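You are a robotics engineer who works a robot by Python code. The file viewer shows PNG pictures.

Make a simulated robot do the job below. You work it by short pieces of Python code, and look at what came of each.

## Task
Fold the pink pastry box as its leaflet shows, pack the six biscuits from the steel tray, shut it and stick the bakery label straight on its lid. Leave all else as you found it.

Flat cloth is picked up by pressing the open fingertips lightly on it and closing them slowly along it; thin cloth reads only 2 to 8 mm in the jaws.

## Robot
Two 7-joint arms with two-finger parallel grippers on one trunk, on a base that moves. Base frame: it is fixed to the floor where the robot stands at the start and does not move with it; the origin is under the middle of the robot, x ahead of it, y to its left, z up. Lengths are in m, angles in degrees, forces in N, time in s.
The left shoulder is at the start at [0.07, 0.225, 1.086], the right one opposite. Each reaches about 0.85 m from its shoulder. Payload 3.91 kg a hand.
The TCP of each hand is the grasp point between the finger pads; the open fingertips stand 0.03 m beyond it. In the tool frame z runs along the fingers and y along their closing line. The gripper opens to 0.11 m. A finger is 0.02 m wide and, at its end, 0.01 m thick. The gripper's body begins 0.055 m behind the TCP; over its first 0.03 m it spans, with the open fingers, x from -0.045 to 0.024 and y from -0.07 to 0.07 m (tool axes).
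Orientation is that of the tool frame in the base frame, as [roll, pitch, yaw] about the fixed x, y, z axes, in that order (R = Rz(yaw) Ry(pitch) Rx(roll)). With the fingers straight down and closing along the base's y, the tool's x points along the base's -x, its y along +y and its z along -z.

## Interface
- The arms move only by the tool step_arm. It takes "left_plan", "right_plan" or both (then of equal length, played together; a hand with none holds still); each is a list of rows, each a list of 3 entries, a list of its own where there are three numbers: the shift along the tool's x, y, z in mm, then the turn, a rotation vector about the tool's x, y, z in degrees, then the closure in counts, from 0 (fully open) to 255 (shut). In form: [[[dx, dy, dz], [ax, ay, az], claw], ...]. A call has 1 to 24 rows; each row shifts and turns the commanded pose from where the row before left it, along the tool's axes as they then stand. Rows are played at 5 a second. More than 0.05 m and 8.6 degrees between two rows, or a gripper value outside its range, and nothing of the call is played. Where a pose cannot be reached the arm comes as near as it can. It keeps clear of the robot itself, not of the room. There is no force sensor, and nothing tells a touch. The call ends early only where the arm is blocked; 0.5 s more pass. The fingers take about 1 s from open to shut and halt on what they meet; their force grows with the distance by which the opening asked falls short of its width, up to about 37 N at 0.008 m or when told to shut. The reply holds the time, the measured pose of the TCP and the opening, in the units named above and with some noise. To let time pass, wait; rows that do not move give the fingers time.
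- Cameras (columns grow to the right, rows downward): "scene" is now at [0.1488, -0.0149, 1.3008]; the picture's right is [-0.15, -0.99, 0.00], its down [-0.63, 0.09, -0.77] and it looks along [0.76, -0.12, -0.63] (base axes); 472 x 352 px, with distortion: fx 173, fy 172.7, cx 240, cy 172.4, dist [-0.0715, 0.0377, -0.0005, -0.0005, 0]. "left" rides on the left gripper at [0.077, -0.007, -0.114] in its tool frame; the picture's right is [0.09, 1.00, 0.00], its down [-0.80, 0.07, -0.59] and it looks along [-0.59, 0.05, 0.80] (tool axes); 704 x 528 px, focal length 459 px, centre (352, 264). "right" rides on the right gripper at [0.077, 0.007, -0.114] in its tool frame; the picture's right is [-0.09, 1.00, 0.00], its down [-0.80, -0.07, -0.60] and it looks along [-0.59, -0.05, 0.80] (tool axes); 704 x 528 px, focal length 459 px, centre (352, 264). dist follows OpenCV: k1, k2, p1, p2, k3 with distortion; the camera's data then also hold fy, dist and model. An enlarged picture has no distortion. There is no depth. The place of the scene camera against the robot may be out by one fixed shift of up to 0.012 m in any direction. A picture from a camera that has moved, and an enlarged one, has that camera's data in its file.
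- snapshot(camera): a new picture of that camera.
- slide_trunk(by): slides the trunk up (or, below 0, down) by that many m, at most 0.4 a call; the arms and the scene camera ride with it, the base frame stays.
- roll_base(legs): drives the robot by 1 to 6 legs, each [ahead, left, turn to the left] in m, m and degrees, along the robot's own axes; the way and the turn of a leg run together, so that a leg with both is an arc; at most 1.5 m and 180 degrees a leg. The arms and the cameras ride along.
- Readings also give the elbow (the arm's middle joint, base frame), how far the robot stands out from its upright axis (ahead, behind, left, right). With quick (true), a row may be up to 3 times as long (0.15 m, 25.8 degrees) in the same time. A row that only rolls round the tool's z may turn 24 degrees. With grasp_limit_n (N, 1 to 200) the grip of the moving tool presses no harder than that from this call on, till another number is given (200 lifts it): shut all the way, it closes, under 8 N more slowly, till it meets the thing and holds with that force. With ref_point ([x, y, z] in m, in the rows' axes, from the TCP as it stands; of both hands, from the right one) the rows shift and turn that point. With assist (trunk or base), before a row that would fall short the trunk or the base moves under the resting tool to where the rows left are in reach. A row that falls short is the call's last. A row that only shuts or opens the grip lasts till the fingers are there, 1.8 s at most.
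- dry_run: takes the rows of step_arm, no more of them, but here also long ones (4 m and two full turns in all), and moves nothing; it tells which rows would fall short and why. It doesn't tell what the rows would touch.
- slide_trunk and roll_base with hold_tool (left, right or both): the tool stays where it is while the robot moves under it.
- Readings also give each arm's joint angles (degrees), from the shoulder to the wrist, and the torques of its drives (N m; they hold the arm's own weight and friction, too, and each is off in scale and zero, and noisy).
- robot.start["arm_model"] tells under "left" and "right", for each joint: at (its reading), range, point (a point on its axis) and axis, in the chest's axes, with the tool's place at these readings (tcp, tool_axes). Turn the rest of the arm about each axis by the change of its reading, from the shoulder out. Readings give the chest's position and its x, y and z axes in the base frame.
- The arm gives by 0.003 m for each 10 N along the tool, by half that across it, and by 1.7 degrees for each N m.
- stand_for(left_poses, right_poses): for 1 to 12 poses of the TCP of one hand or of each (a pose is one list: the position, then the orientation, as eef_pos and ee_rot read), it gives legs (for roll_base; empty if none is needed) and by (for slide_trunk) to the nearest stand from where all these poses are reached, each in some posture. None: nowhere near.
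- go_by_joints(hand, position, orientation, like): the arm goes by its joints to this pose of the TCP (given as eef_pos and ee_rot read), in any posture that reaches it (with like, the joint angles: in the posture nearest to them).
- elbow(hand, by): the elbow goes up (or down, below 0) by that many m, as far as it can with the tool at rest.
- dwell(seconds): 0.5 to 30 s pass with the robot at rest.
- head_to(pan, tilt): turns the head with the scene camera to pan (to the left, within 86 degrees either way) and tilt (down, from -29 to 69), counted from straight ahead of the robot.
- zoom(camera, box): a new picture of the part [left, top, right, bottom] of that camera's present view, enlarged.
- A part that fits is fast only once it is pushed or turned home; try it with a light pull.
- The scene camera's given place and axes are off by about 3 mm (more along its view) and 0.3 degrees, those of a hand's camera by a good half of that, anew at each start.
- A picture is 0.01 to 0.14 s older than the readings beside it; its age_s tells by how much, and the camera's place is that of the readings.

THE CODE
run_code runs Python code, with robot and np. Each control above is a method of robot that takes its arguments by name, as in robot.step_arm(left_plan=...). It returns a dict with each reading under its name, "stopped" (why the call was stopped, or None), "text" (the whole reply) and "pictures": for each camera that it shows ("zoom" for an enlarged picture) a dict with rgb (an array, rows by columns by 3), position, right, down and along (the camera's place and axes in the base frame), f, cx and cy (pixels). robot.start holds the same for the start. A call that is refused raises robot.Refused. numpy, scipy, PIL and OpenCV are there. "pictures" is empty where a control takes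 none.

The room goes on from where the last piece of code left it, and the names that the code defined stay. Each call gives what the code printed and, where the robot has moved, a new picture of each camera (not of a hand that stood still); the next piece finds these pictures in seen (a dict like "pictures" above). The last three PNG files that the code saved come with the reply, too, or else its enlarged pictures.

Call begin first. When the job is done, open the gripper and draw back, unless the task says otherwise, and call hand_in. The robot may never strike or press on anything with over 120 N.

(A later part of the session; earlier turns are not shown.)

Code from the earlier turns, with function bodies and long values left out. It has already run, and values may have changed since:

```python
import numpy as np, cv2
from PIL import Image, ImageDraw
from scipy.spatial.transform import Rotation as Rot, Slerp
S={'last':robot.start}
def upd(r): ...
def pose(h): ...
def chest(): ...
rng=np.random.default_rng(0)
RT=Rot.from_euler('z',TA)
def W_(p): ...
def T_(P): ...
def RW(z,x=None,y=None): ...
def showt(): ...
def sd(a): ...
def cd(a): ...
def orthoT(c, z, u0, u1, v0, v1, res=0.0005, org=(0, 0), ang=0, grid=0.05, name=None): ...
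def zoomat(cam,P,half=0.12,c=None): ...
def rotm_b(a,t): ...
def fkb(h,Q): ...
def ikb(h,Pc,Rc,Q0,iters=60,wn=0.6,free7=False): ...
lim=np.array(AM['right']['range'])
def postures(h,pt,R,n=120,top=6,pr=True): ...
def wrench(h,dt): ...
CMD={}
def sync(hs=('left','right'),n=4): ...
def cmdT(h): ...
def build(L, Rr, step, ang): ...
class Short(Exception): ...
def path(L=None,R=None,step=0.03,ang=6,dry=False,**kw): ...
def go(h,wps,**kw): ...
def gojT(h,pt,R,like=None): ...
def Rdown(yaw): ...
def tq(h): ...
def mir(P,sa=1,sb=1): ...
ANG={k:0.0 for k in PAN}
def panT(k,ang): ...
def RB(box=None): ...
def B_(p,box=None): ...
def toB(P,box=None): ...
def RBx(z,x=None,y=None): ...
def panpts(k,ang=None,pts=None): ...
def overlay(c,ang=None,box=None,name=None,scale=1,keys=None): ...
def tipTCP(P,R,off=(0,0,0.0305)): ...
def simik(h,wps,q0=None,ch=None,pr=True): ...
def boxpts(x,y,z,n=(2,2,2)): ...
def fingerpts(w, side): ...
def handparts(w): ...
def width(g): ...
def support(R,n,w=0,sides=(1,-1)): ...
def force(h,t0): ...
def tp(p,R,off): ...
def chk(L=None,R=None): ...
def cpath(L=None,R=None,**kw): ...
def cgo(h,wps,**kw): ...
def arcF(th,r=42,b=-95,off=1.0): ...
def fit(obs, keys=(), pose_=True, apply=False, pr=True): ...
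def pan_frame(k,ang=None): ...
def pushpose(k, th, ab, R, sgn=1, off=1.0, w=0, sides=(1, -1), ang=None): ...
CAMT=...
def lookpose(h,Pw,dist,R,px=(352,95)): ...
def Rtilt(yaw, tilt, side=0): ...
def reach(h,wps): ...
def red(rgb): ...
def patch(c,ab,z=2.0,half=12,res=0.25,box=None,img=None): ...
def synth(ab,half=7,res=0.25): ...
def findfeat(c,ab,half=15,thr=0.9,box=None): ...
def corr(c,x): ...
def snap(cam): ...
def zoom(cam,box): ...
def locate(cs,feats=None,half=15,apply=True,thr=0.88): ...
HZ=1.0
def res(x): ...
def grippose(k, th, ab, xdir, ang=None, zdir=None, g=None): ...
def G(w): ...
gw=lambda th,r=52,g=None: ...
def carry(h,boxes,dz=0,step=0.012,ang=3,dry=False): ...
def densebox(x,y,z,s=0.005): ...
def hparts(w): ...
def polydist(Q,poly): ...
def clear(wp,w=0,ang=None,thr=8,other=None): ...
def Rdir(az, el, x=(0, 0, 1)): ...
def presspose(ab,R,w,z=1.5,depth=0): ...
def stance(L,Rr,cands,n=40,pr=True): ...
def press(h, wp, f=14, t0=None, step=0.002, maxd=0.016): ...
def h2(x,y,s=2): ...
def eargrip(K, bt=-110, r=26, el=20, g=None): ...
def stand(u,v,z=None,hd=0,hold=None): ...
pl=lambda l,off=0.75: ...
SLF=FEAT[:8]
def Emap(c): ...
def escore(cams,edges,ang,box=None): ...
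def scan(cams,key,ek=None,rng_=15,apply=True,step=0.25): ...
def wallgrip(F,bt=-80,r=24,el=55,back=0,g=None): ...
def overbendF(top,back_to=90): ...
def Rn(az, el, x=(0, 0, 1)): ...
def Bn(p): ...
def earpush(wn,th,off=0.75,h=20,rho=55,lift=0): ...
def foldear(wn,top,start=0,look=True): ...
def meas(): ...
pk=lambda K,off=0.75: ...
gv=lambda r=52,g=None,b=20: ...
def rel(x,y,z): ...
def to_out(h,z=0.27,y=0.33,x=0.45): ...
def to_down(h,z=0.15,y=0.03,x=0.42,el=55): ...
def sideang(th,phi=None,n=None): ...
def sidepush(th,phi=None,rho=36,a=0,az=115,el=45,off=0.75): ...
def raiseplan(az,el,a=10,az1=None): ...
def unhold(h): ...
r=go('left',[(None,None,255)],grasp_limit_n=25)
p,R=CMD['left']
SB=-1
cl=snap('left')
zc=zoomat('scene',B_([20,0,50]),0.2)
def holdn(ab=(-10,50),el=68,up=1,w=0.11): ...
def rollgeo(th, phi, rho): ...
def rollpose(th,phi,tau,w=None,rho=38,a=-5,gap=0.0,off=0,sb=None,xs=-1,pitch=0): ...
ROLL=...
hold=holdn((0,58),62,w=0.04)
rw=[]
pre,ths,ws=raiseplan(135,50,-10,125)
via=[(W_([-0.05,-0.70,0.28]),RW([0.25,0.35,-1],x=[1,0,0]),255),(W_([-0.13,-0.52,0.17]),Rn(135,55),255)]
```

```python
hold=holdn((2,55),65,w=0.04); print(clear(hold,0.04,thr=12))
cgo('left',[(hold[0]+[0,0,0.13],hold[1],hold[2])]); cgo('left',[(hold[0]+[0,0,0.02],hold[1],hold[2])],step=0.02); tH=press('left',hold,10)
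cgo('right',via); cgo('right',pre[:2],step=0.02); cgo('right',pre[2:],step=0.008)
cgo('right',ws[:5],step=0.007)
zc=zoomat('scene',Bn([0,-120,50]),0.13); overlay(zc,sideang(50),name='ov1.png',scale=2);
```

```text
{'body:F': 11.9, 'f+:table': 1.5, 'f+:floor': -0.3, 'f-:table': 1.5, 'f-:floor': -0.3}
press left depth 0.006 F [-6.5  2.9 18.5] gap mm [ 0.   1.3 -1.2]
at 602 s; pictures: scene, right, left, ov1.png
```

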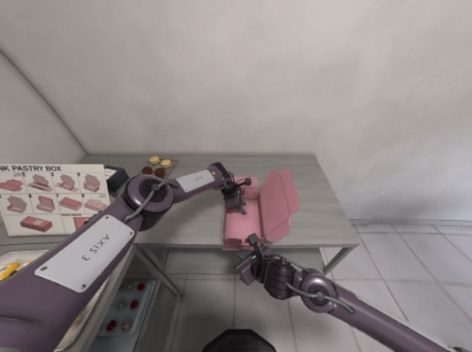

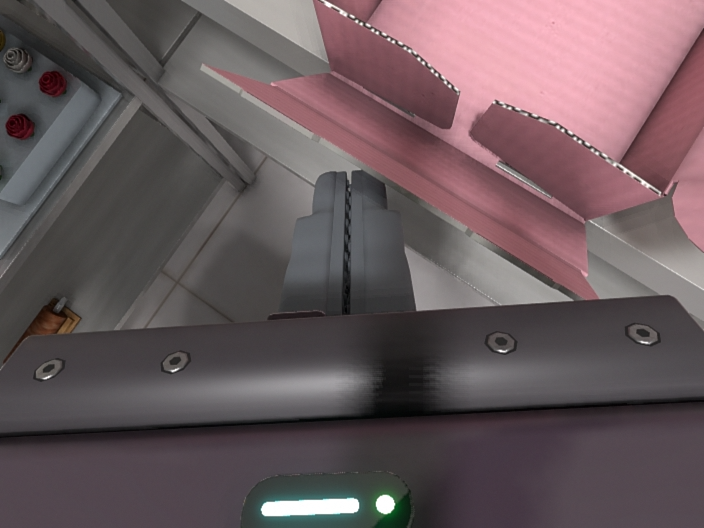

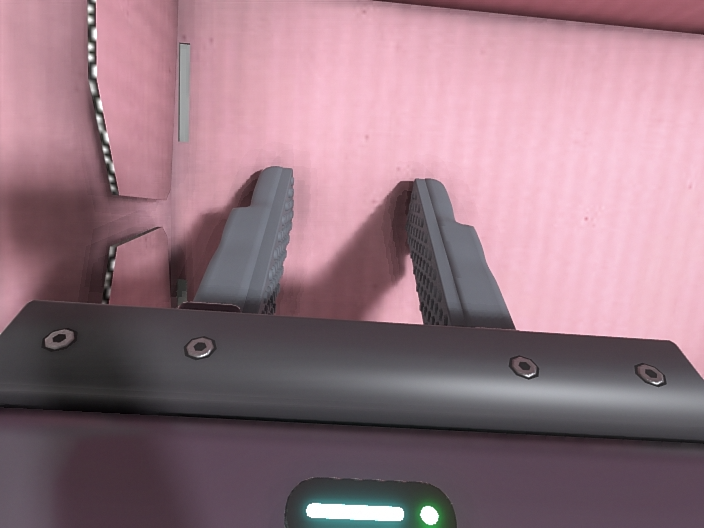

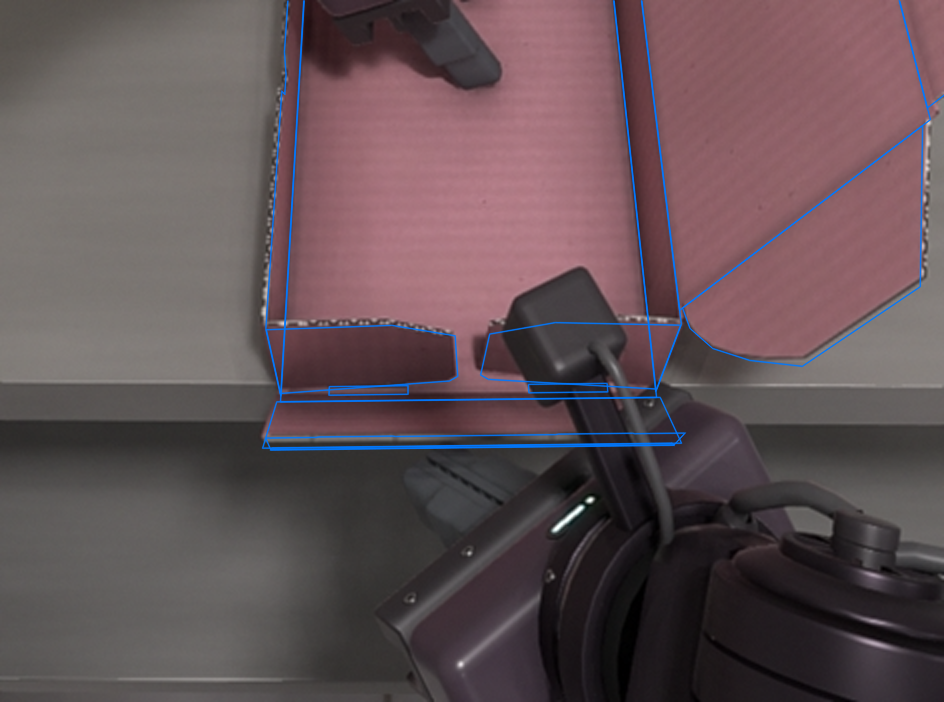

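```python
cr=snap('right'); cl=snap('left'); locate([cr,cl],SLF)
pre,ths,ws=raiseplan(135,50,-10,125); w95=sidepush(90,36,a=-10,az=125)
cgo('right',ws[5:]+[w95],step=0.006); upd(robot.dwell(seconds=0.5))
c=snap('right'); overlay(c,sideang(90,36),name='ov1.png',scale=1.3)
cgo('right',[ws[7],ws[6],ws[5],ws[4],sidepush(45,10,a=-10,az=125,off=20)],step=0.008)
ANG.update(sR=56,rR=2,iR=2)
for xs in (-1,1):
    rw=[rollpose(th,phi,tau,w,gap=0.5,xs=xs)[0] for th,phi,tau,w in ROLL]
    w0=rollpose(56,4,25,0.056,off=22,xs=xs)[0]
    print(xs,clear(w0,0.056,thr=15),go('right',[w0]+rw[::2],dry=True)['text'][:220])
    simik('right',[w0]+rw[::4])
showt()
```

```text
features 3
{'u': 0.1121, 'v': -0.4465, 'yaw': -89.8948} {} res mm [-0.4  0.5  0.4 -0.5  0.  -0.1  0.  -0.   0. ]
-1 {} every row is in reach
right [-0.125 -0.442  0.08 ] [   2.   13.  -41.  118.  -67.  -97. -162.] err 0.0000 mg 10 elb [-0.38 -0.7   0.17]
right [-0.106 -0.442  0.091] [   1.    8.  -36.  117.  -68.  -98. -167.] err 0.0000 mg 5 elb [-0.38 -0.68  0.17]
right [-0.018 -0.442  0.105] [   9.  -12.  -17.   99.  -84. -105. -172.] err 0.0047 mg 0 elb [-0.33 -0.58  0.18]
right [ 0.004 -0.442  0.08 ] [  16.   -5.  -22.   92.  -79.  -96. -170.] err 0.0001 mg 2 elb [-0.3  -0.62  0.18]
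right [ 0.002 -0.442  0.058] [  17.  -13.  -13.   82.  -84. -101. -172.] err 0.0062 mg 0 elb [-0.29 -0.58  0.19]
right [-0.003 -0.442  0.052] [  22.  -18.   -7.   69.  -84. -106. -172.] err 0.0292 mg 0 elb [-0.27 -0.56  0.21]
1 {} every row is in reach
right [-0.125 -0.442  0.08 ] [ -24.  -23.  -44.  116.   84.  -45. -153.] err 0.0009 mg 0 elb [-0.5  -0.52  0.21]
right [-0.106 -0.442  0.091] [ -21.  -23.  -42.  115.   84.  -47. -153.] err 0.0099 mg 0 elb [-0.48 -0.52  0.21]
right [-0.018 -0.442  0.105] [   0.  -23.  -32.   99.   84.  -61. -150.] err 0.0368 mg 0 elb [-0.38 -0.52  0.19]
right [ 0.004 -0.442  0.08 ] [   6.  -23.  -30.   90.   84.  -64. -148.] err 0.0196 mg 0 elb [-0.35 -0.53  0.2 ]
right [ 0.002 -0.442  0.058] [ 15.   1. -44.  93.  39. -97. -86.] err 0.0000 mg 18 elb [-0.31 -0.64  0.18]
right [-0.003 -0.442  0.052] [  15.   -4.  -36.   88.   26. -104.  -80.] err 0.0000 mg 11 elb [-0.3  -0.62  0.18]
left T [ 0.1663 -0.4433  0.0345] x [-0.   -0.91  0.42] y [-1. -0. -0.] z [ 0.   -0.42 -0.91] w 0.0399 q [79.8, -3.8, -131.6, 32.6, -31.1, 40.7, -116.8]
right T [-0.1119 -0.4423  0.0741] x [0.58 0.41 0.7 ] y [ 0.58 -0.82  0.  ] z [ 0.58  0.4  -0.71] w 0.0003 q [6.9, 44.7, -66.4, 126.5, 10.0, -51.5, -146.3]
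t 609.1 chestT [-0.4624 -0.4262  0.4653] hdg -36.1
at 609 s; pictures: scene, right, ov1.png
```

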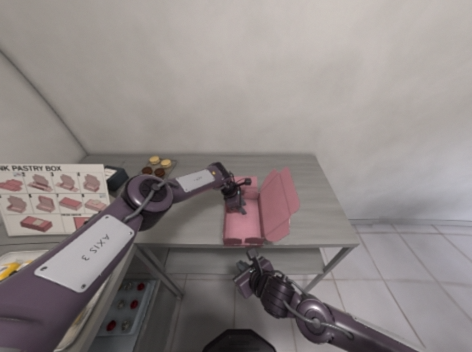

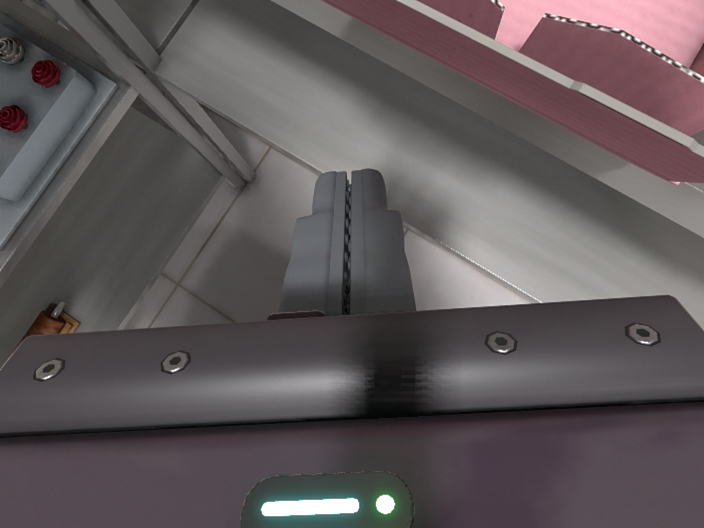

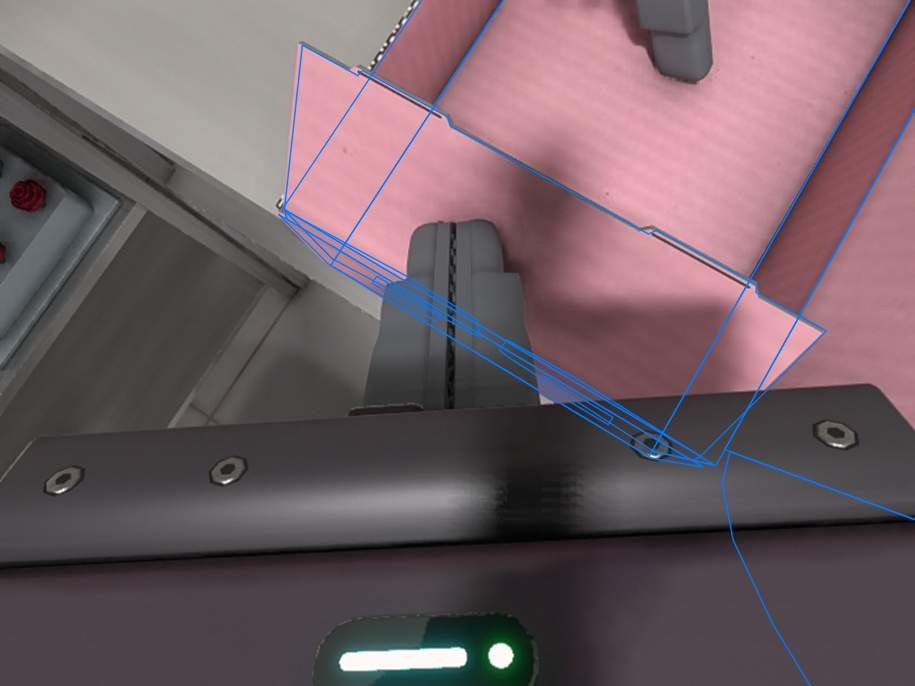

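```python
def pathclear(h,wps,ang=None,thr=10,other=None):
    hs,rows,poses=build(wps if h=='left' else None,wps if h=='right' else None,0.015,8); out={}
    for p,R,g in poses[h]:
        for k,v in clear((p,R),width(g),ang,thr,other).items(): out[k]=min(v,out.get(k,1e9))
    return out
w0=rollpose(56,4,25,0.056,off=22)[0]; w00=(w0[0]+RT.apply([-0.01,0,0.045]),w0[1],w0[2])
p,R=CMD['right']; wps=[(p+RT.apply([-0.015,0,0.05]),R,255),w00]
print(pathclear('right',wps+[w0],thr=15,other=(hold,0.04)))
cgo('right',wps); showt(); print(T_(S['last']['right_elbow']))
```

```text
{'hands': 186.0}
left T [ 0.1663 -0.4433  0.0344] x [-0.   -0.91  0.42] y [-1. -0. -0.] z [ 0.   -0.42 -0.91] w 0.0399 q [79.7, -3.9, -131.6, 32.4, -31.0, 40.8, -116.8]
right T [-0.1341 -0.4412  0.1245] x [-0.  1.  0.] y [0.9  0.   0.43] z [ 0.43  0.   -0.9 ] w 0.0554 q [-8.1, 1.4, -32.9, 125.4, -71.0, -107.0, -171.5]
t 612.4 chestT [-0.4622 -0.4242  0.4655] hdg -36.1
[-0.4223 -0.6472  0.1654]
at 612 s; pictures: scene, right
```

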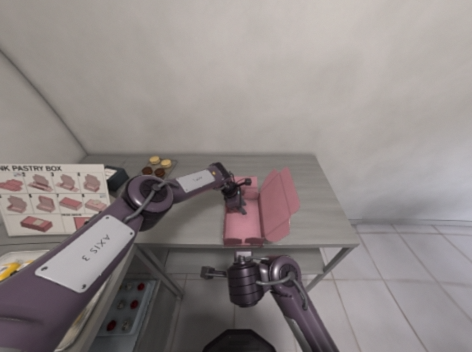

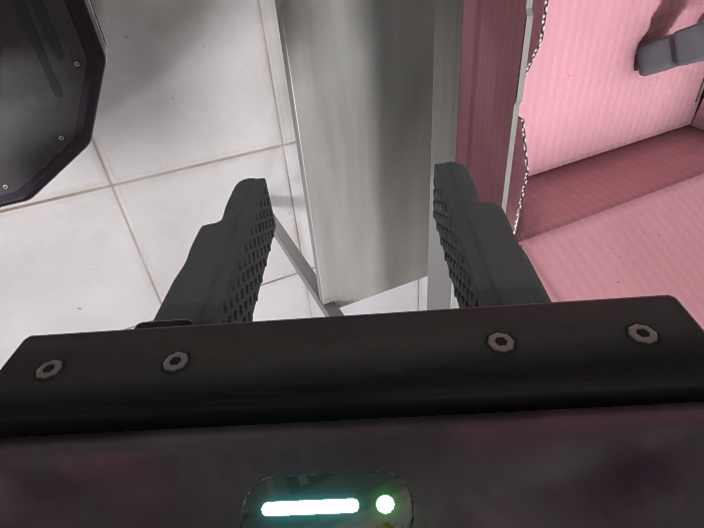

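```python
def families(h,wps,n=150,top=5):
    c,C=chest(); Q=rng.uniform(lim[:,0],lim[:,1],(n,7)); mm=np.full(n,99.); tr=[]; jump=np.zeros(n)
    for i,w in enumerate(wps):
        Qp=Q.copy(); Q,e,mg,pts=ikb(h,C.T@(w[0]-c),C.T@w[1].as_matrix(),Q,iters=60 if i==0 else 22)
        mm=np.minimum(mm,np.where(e<1.5e-3,mg,-1-e*100)); tr.append(Q.copy())
        if i: jump=np.maximum(jump,np.abs(Q-Qp).max(1))
    out=[]
    for j in np.argsort(-mm):
        if mm[j]>0 and all(np.abs(tr[0][j]-o).max()>30 for o in out):
            out.append(tr[0][j]); print('mg %.0f jump %.0f'%(mm[j],jump[j]),tr[0][j].round(0),'->',tr[-1][j].round(0))
            if len(out)>=top: break
    return out
for xs in (-1,1):
    rw=[rollpose(th,phi,tau,w,gap=0.5,xs=xs)[0] for th,phi,tau,w in ROLL]
    print(xs); families('right',[rollpose(56,4,25,0.056,off=22,xs=xs)[0]]+rw[::2])
```

```text
-1
mg 13 jump 13 [  92.    3. -122.  118.  -71.  -36.  -65.] -> [  85.   10. -112.   81.  -66.   -1. -109.]
mg 11 jump 18 [ 26.  28. -87. 120.  50. -94. 127.] -> [  16.   -3.  -37.   88.   30. -104.   97.]
1
mg 12 jump 13 [  91.    4. -121.  118.  -72.  -36.  114.] -> [  84.   10. -111.   80.  -67.   -2.   71.]
mg 12 jump 20 [  5.  21. -50. 121. -40. -93.   2.] -> [  12.   -6.  -28.   89.    3. -103.  -65.]
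mg 12 jump 15 [ 11.  28. -63. 123.  -6. -92. -19.] -> [  13.   -5.  -30.   89.    8. -103.  -68.]
mg 12 jump 16 [ 19.  29. -76. 122.  27. -92. -39.] -> [  14.   -5.  -32.   89.   14. -103.  -72.]
at 612 s; pictures: none, as the robot has not moved
```

```python
r=upd(robot.elbow(hand='right',by=0.25)); print([l for l in r['text'].split('\n') if 'elbow' in l]); showt(); print(T_(S['last']['right_elbow']))
```

```text
['left_elbow: [0.6059, -0.0173, 1.2602]', 'right_elbow: [0.1188, -0.1229, 1.0329]']
left T [ 0.1663 -0.4432  0.0344] x [-0.   -0.9   0.43] y [-1.  0. -0.] z [ 0.   -0.43 -0.9 ] w 0.0399 q [79.8, -3.9, -131.5, 32.5, -31.0, 40.7, -116.8]
right T [-0.134  -0.4403  0.1243] x [-0.  1.  0.] y [0.9  0.   0.43] z [ 0.43  0.   -0.9 ] w 0.0554 q [-11.4, -6.2, -28.1, 124.2, -83.2, -110.7, -167.9]
t 613.1 chestT [-0.4626 -0.4249  0.4651] hdg -36.1
[-0.4377 -0.609   0.1729]
at 613 s; pictures: scene
```

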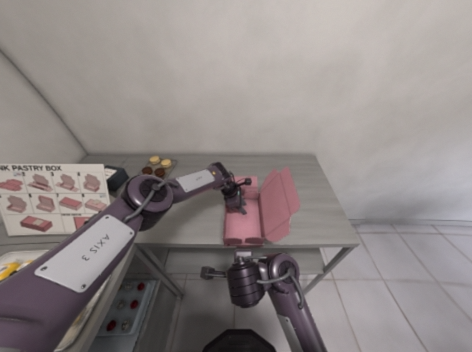

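```python
XS=1; AR=-12
for th,phi,tau,w in ROLL[3::3]+ROLL[-1:]:
    wp,w=rollpose(th,phi,tau,w,gap=0.5,xs=XS,a=AR); print(phi,{k:v for k,v in clear(wp,w,sideang(th,phi),thr=30,other=(hold,0.04)).items() if k[0]!='f'})
p,R=CMD['right']; p=p+[0,0,0.02]
w0=rollpose(56,4,25,0.056,off=22,xs=XS,a=AR)[0]
wps=[(p,R,None),(p,R*Rot.from_euler('z',90,degrees=True),None),(p,R*Rot.from_euler('z',180,degrees=True),None)]
print((RT.inv()*wps[1][1]).apply([1,0,0]), pathclear('right',wps+[w0],thr=15,other=(hold,0.04)))
print(go('right',wps+[w0],dry=True)['text'])
```

```text
34 {'hands': 90.0}
78 {'hands': 65.0}
110 {'hands': 60.0}
143 {'hands': 54.0}
170 {'hands': 50.0}
178 {'hands': 49.0}
[0.9063 0.0017 0.4226] {'hands': 186.0, 'f-:iR': 14.2}
right hand would fall short: row 1, 3 (row 1: joint 7 at its end (1 is at the shoulder); short by 0.009 m and 0.0 degrees; another posture of the arm reaches the last pose; with assist the robot looks for a place from which the rows are in reach)
at 613 s; pictures: scene
```

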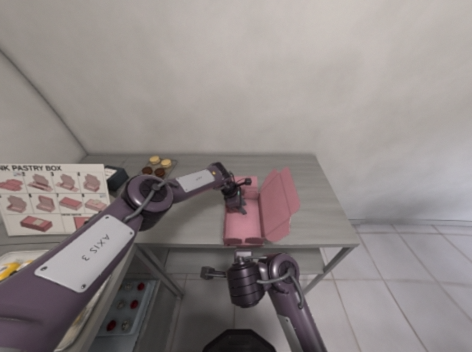

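```python
p,R=CMD['right']
wps=[(p,R*Rot.from_euler('z',a,degrees=True),None) for a in (60,120,180)]
print(pathclear('right',wps,thr=15))
print(go('right',wps,dry=True)['text'])
cgo('right',wps[:2]); showt()
print(go('right',[wps[2],w0],dry=True)['text'])
```

```text
{}
right hand would fall short: row 3 (row 3: the arm would meet the robot's body; short by 0.0 m and 14.0 degrees; another posture of the arm reaches the last pose; with assist the robot looks for a place from which the rows are in reach)
left T [ 0.1663 -0.4433  0.0344] x [-0.   -0.9   0.43] y [-1.  0. -0.] z [ 0.   -0.43 -0.9 ] w 0.0399 q [79.7, -3.9, -131.6, 32.4, -31.0, 40.7, -116.8]
right T [-0.1356 -0.4411  0.1246] x [ 0.79 -0.5   0.37] y [-0.45 -0.87 -0.21] z [ 0.43  0.   -0.9 ] w 0.0554 q [-0.8, 15.4, -44.7, 128.1, -41.2, -101.8, -64.0]
t 617.5 chestT [-0.4624 -0.4252  0.4661] hdg -36.1
every row is in reach
at 617 s; pictures: scene, right
```

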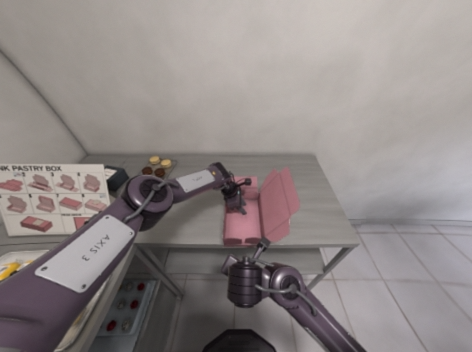

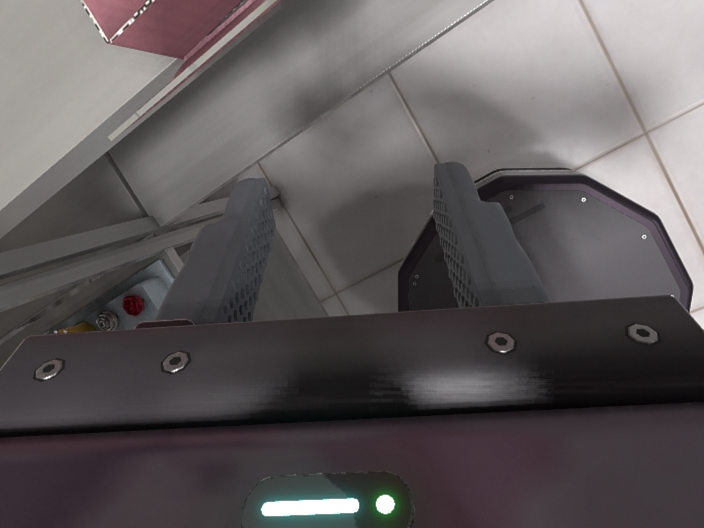

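```python
cgo('right',[wps[2],w0],step=0.02); showt()
def rollwps(idx=None,**kw): return [rollpose(th,phi,tau,w,gap=0.5,xs=XS,a=AR,**kw)[0] for th,phi,tau,w in (ROLL if idx is None else [ROLL[i] for i in idx])]
print(go('right',rollwps(),dry=True)['text'])
c=snap('right'); overlay(c,name='ov1.png',scale=1.3);
```

```text
left T [ 0.1663 -0.4433  0.0344] x [-0.   -0.9   0.43] y [-1.  0. -0.] z [ 0.   -0.43 -0.9 ] w 0.0399 q [79.6, -3.9, -131.6, 32.3, -31.0, 40.7, -116.8]
right T [-0.1244 -0.4357  0.0795] x [ 0.01 -1.   -0.  ] y [-0.91 -0.   -0.42] z [ 0.42  0.   -0.91] w 0.0554 q [19.6, 28.4, -76.6, 121.8, 23.1, -92.7, -35.5]
t 621.4 chestT [-0.4618 -0.4246  0.4674] hdg -36.1
every row is in reach
at 621 s; pictures: scene, right, ov1.png
```

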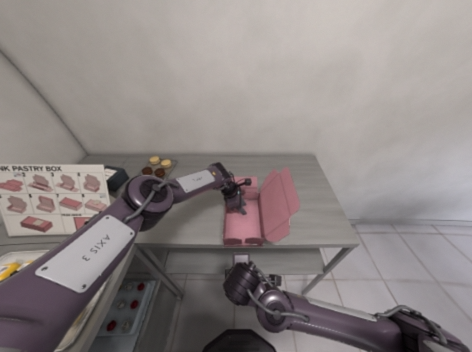

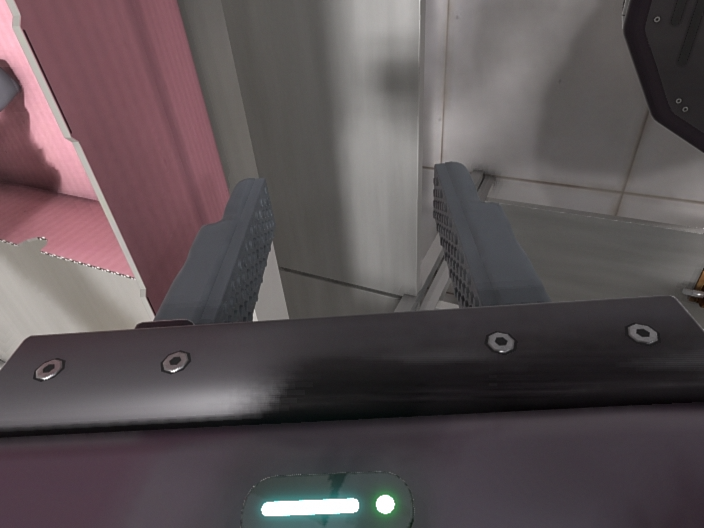

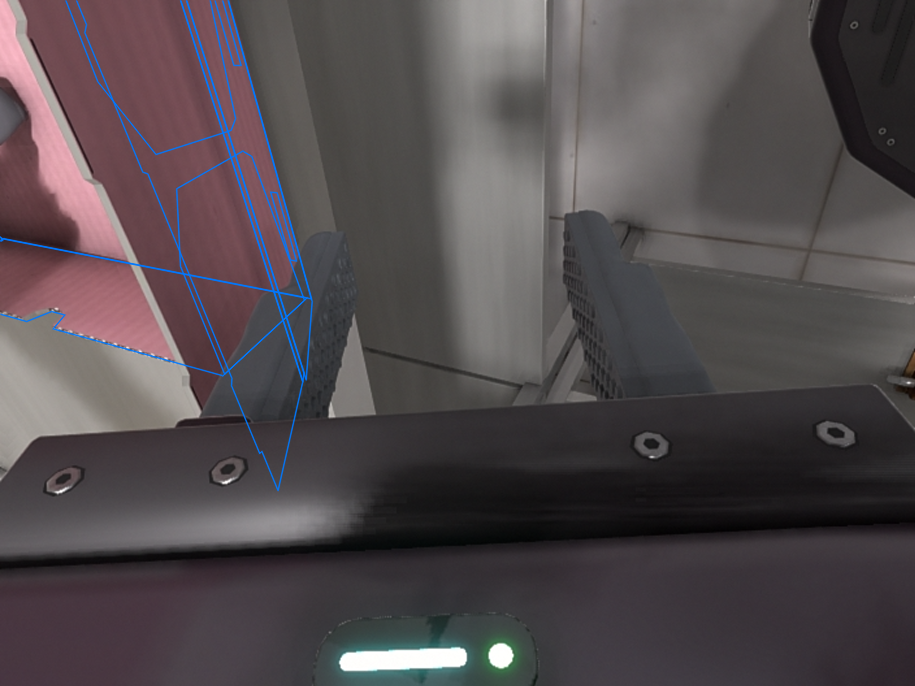

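```python
cgo('right',rollwps(range(0,8)),step=0.006); upd(robot.dwell(seconds=0.5)); print(force('left',tH))
c=snap('right'); overlay(c,sideang(90,90),name='ov1.png',scale=1.3)
zc=zoomat('scene',Bn([0,-100,50]),0.11); overlay(zc,sideang(90,90),name='ov2.png',scale=2);
```

```text
[ 0.  -1.8 12.3]
at 628 s; pictures: scene, right, ov1.png, ov2.png
```

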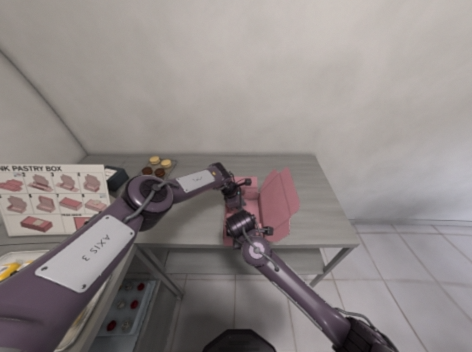

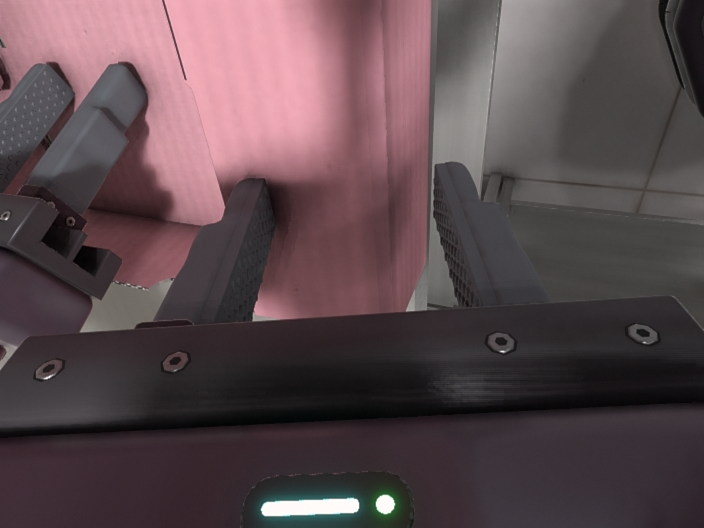

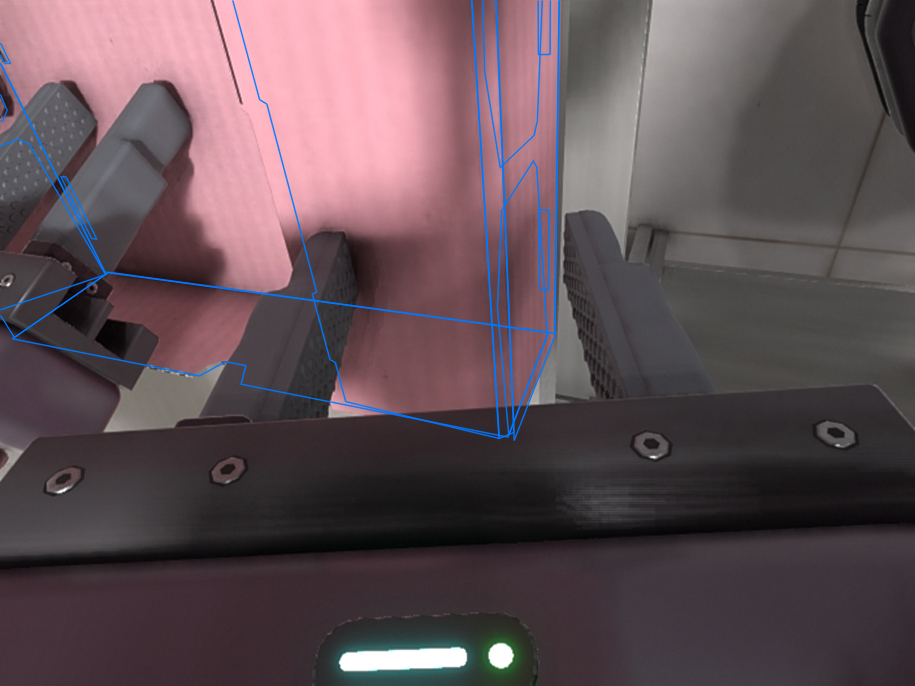

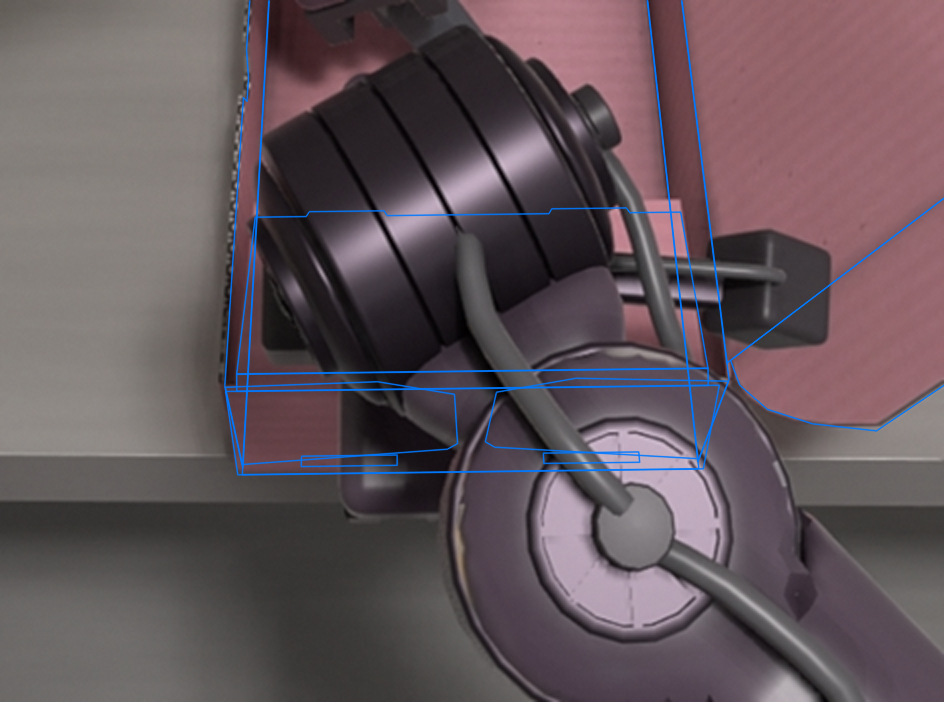

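```python
def rollsteps(h,idx,**kw):
    for i,wp in zip(idx,rollwps(idx,**kw)):
        r=go(h,[wp],step=0.005); r=go(h,[(None,None,None)]); print(ROLL[i][:2],'asked %.1f'%(width(wp[2])*1000),'is %.1f'%(r[h+'_gripper_width']*1000),'off',(RB().inv().apply(pose(h)[0]-wp[0])*1000).round(1))
rollsteps('right',range(8,12))
c=snap('right'); overlay(c,sideang(90,133),name='ov1.png',scale=1.3)
```

```text
(90, 98) asked 45.3 is 45.7 off [-1.  -0.5 -0.6]
(90, 110) asked 43.6 is 44.2 off [-0.1  0.3  0.2]
(90, 122) asked 39.7 is 39.9 off [-1.8  0.  -0.2]
(90, 133) asked 35.4 is 35.5 off [-1.1  0.6  0.1]
at 633 s; pictures: scene, right, ov1.png
```

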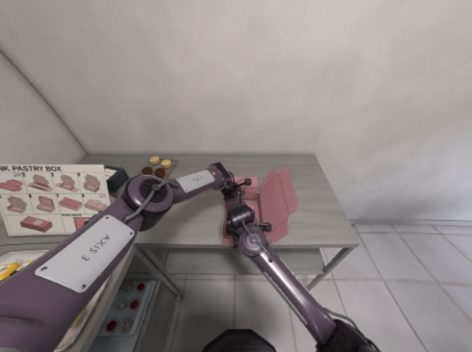

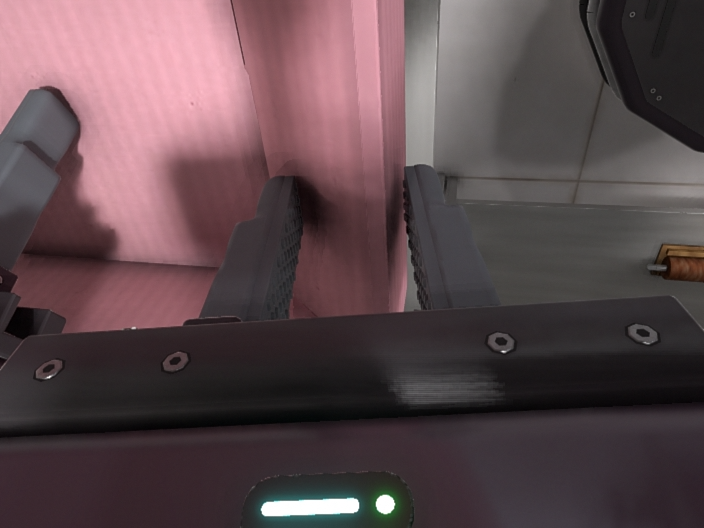

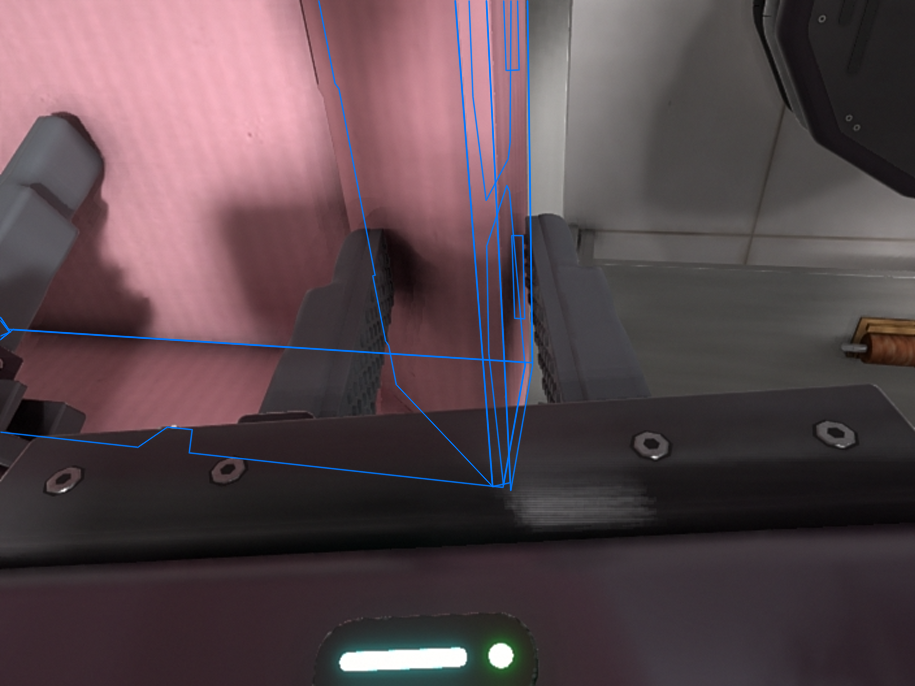

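```python
rollsteps('right',range(12,15))
c=snap('right'); overlay(c,sideang(90,161),name='ov1.png',scale=1.3)
rollsteps('right',range(15,17))
c=snap('right'); overlay(c,sideang(90,178),name='ov2.png',scale=1.3)
zt=zoomat('right',Bn([35,-112,3]),0.03)
Image.fromarray(zt['rgb']).save('z.png')
```

```text
(90, 143) asked 30.2 is 30.9 off [-1.4 -0.   0.5]
(90, 152) asked 25.0 is 26.9 off [-3.1 -0.8 -0.5]
(90, 161) asked 19.8 is 19.6 off [-0.6  0.8 -0.4]
(90, 170) asked 13.8 is 16.1 off [-0.1  1.8  0.3]
(90, 178) asked 8.6 is 14.7 off [-0.3  3.   1.5]
at 641 s; pictures: scene, right, ov1.png, ov2.png, z.png
```

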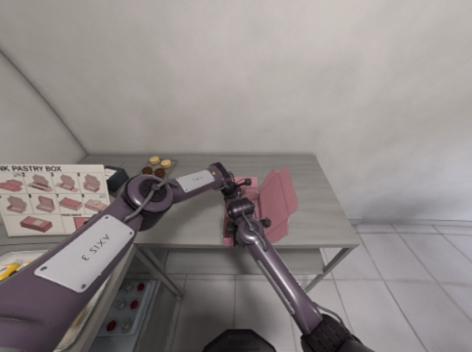

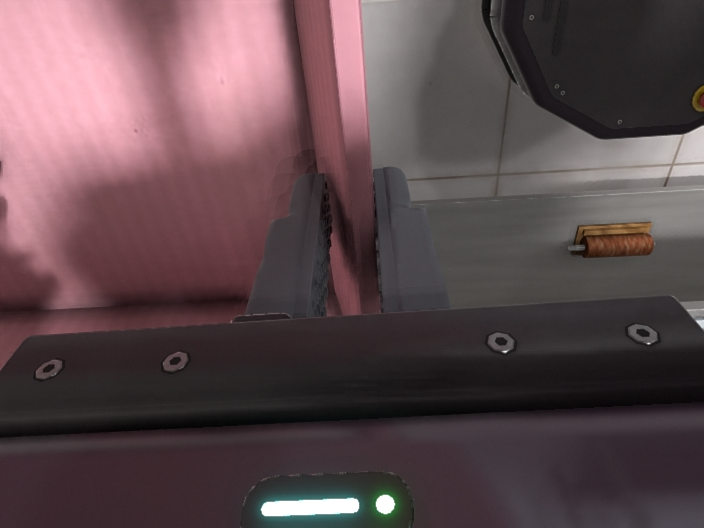

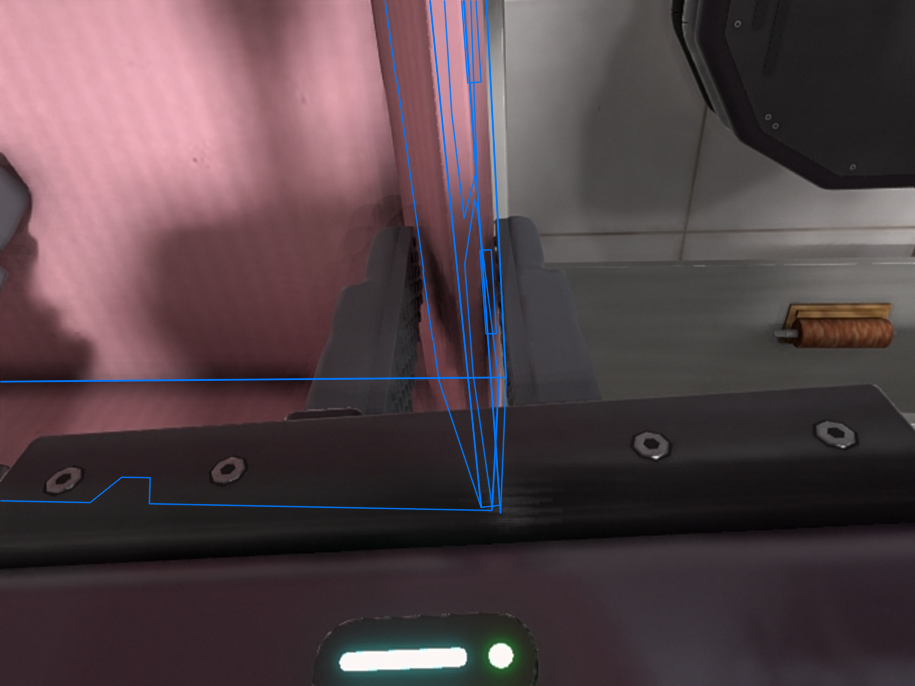

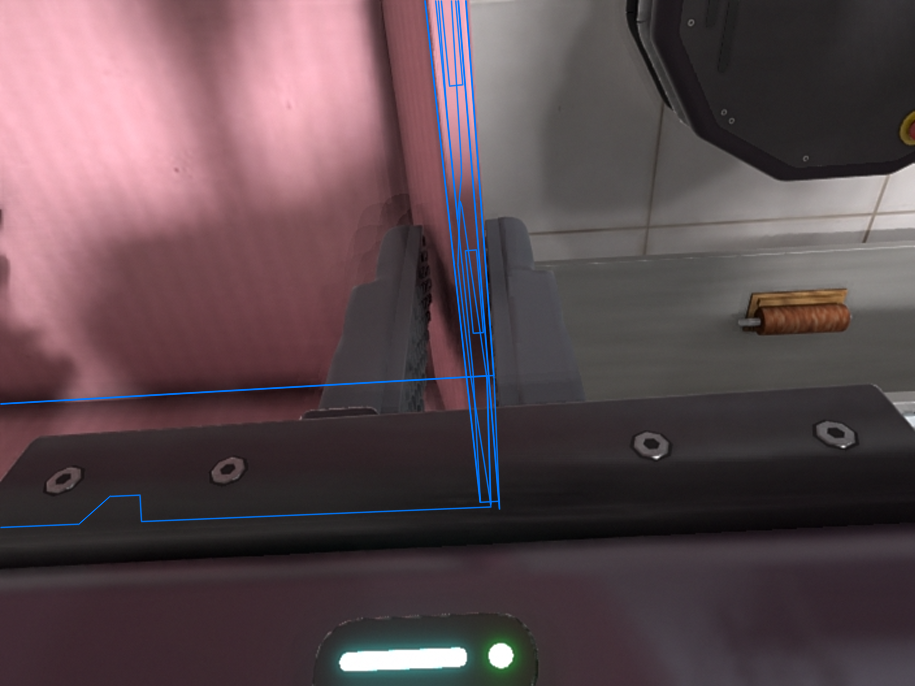

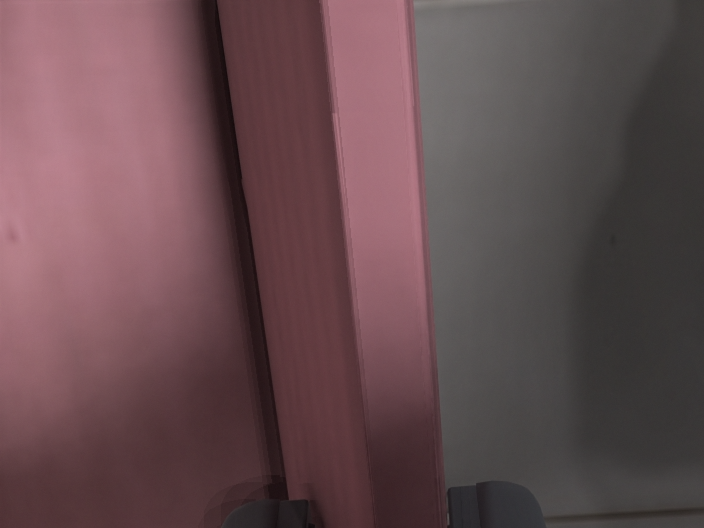

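```python
print(force('left',tH))
go('right',[(rollpose(90,168,2,None,gap=0.5,xs=XS,a=AR)[0][0],None,G(0.0125))]); print(S['last']['right_gripper_width'])
p,R=CMD['left']; cgo('left',[(p+[0,0,0.02],R,None),(p+[0,0,0.05]-R.apply([0,0,0.06]),R,None)],step=0.015)
for az,el,d in ((-30,62,0.25),(-45,65,0.25),(-60,70,0.26),(-20,60,0.27)):
    for xx in ((0,0,-1),(0,0,1)):
        Rl=Rdir(az,el,x=xx); w=lookpose('left',B_([10,-105,5]),d,Rl,px=(352,120)); cam=toB(w[0]+Rl.apply(CAMT['left'][0]))
        print(az,el,xx,toB(w[0]).round(0),'cam',cam.round(0),clear(w,0.11,sideang(90,168),thr=15,other=(CMD['right'],0.015)),reach('left',[w]))
```

```text
[-4.  -0.  15.5]
0.0151
-30 62 (0, 0, -1) [-43. -75. 111.] cam [-152.  -20.  175.] {'hands': 1.0} True
-30 62 (0, 0, 1) [-36. -78. 115.] cam [-20. -79. 252.] {'hands': 0.0} False
-45 65 (0, 0, -1) [-30. -66. 114.] cam [-118.   13.  185.] {'hands': 0.0} False
-45 65 (0, 0, 1) [-23. -71. 118.] cam [ -3. -82. 254.] {'hands': 1.0} False
-60 70 (0, 0, -1) [-17. -60. 126.] cam [-78.  33. 207.] {'hands': 0.0} False
-60 70 (0, 0, 1) [ -8. -72. 131.] cam [ 14. -97. 265.] {'hands': 0.0} False
-20 60 (0, 0, -1) [-66. -78. 122.] cam [-184.  -43.  182.] {'hands': 2.0} True
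-20 60 (0, 0, 1) [-47. -83. 133.] cam [-35. -80. 270.] {'hands': 0.0} False
at 644 s; pictures: scene, left
```

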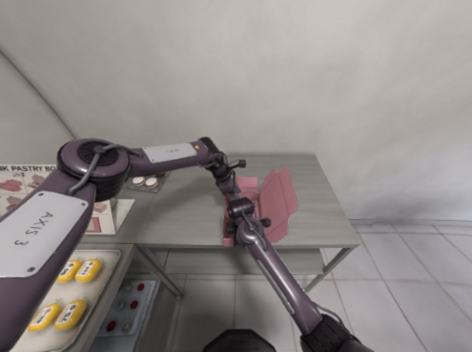

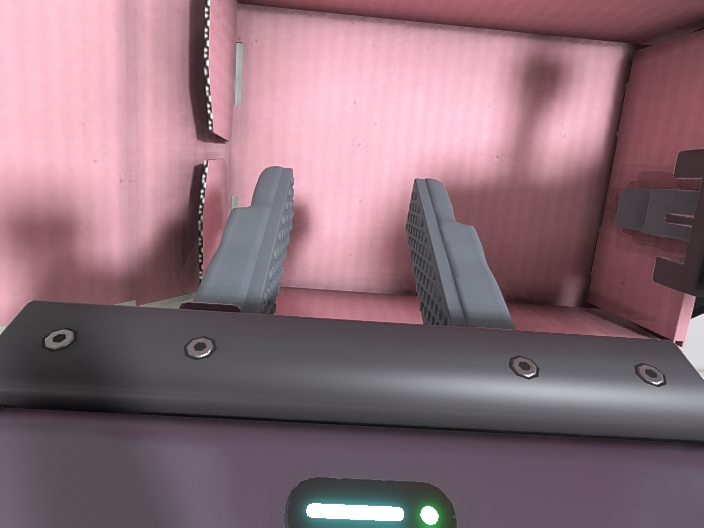

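```python
a=zoom('left',[580,30,700,120]); b=zoom('left',[570,80,690,170]); c=zoom('left',[565,235,700,340])
overlay(a,sideang(90,168),name='ov1.png'); Image.fromarray(b['rgb']).save('ov2.png'); Image.fromarray(c['rgb']).save('ov3.png')
```

```text
at 644 s; pictures: ov1.png, ov2.png, ov3.png
```

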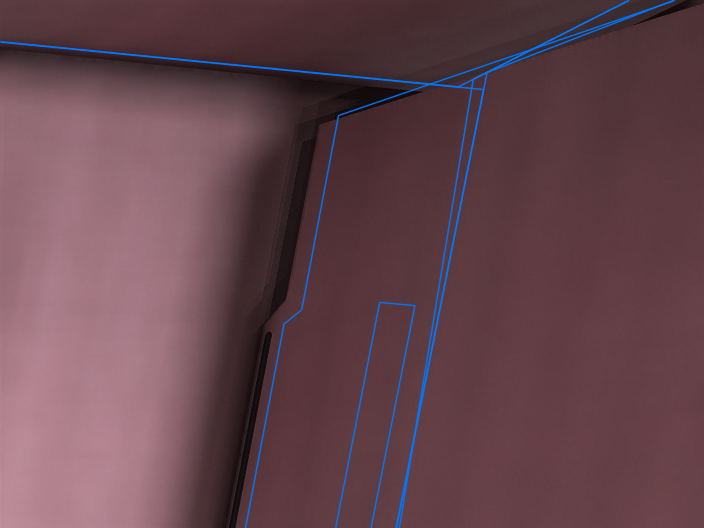

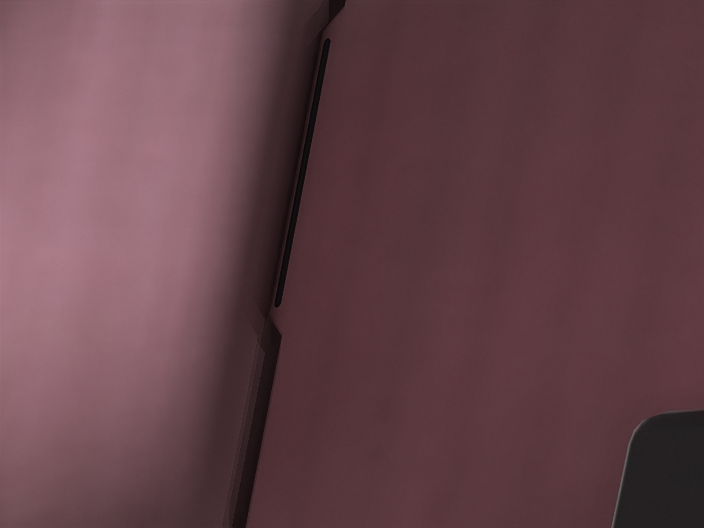

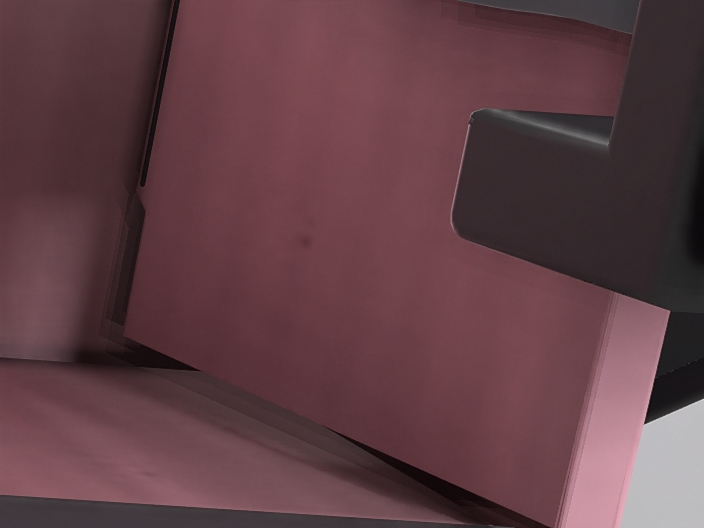

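```python
def pinch(s,zt,tau,g,a=None,sb=None,xs=None):
    # fingertip centre at distance s from the middle, height zt; tau>0 leans the hand outward
    sb=sb or SB; xs=xs or XS; a=AR if a is None else a
    z=[0,-sb*sd(tau),-cd(tau)]; R=RBx(z,y=np.cross(z,[xs,0,0]))
    return (tipTCP(B_([a,sb*s,zt]),R),R,g)
print(toB(CMD['right'][0]),toB(pose('right')[0]))
def wid(h): return round(S['last'][h+'_gripper_width']*1000,1)
go('right',[(None,None,G(0.023))])
go('right',[pinch(107.5,20,0,None),pinch(107.5,9,-4,None)],step=0.004); print(wid('right'),toB(pose('right')[0]))
go('right',[pinch(111,9,-4,G(0.012))],step=0.004); go('right',[(None,None,None)]*2); print(wid('right'))
go('right',[pinch(113,9,-2,255)],step=0.004); go('right',[(None,None,None)]*2); print(wid('right'))
go('right',[pinch(114.5,9,1,255)],step=0.004,ang=1); go('right',[(None,None,None)]*2); print(wid('right'),toB(pose('right')[0]))
a=zoom('left',[560,25,704,135]); overlay(a,sideang(90,180),name='ov1.png'); Image.fromarray(a['rgb']).save('ov2.png')
```

```text
[ -12.     -113.2368   52.9571] [ -12.4207 -112.4485   53.4   ]
23.5 [ -12.0998 -106.5538   41.8   ]
15.7
6.0
5.8 [ -12.9845 -114.5773   39.9   ]
at 652 s; pictures: scene, right, ov1.png, ov2.png
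```

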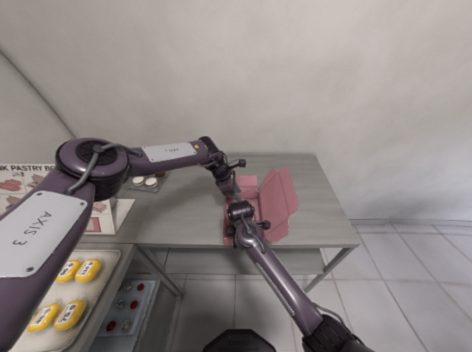

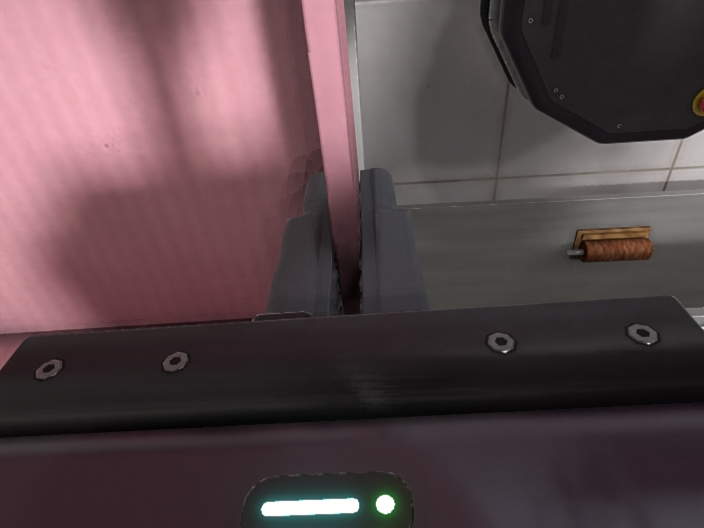

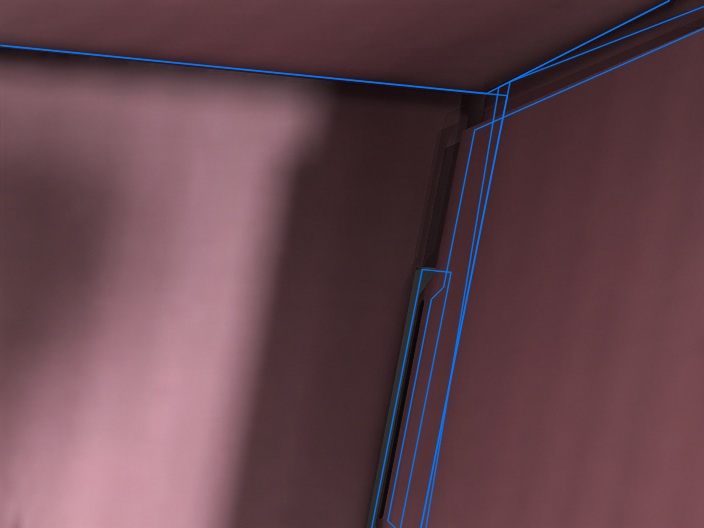

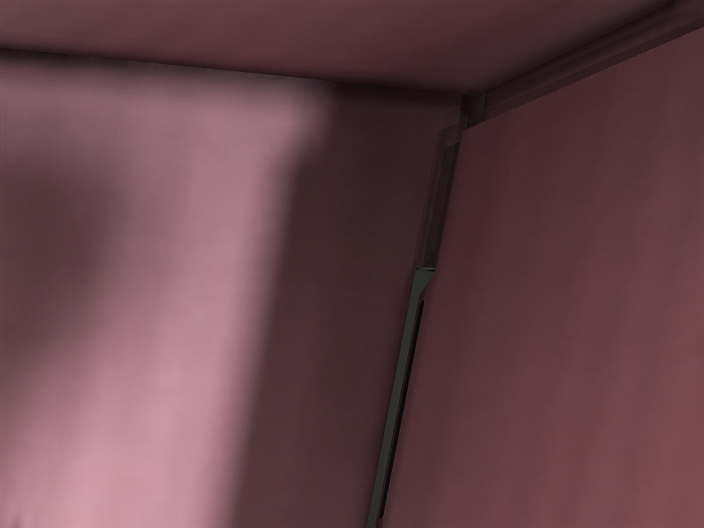

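```python
go('right',[pinch(115,9,-2.5,255)],ang=1); go('right',[pinch(115,9,0,255)],ang=1); print(wid('right'))
go('right',[(None,None,G(0.011))]); go('right',[(None,None,G(0.018))]); go('right',[(None,None,G(0.03))]); upd(robot.dwell(seconds=1))
a=zoom('left',[560,25,704,135]); Image.fromarray(a['rgb']).save('ov1.png')
b=zoom('left',[565,235,700,340]); Image.fromarray(b['rgb']).save('ov2.png')
```

```text
5.8
at 657 s; pictures: scene, right, ov1.png, ov2.png
```

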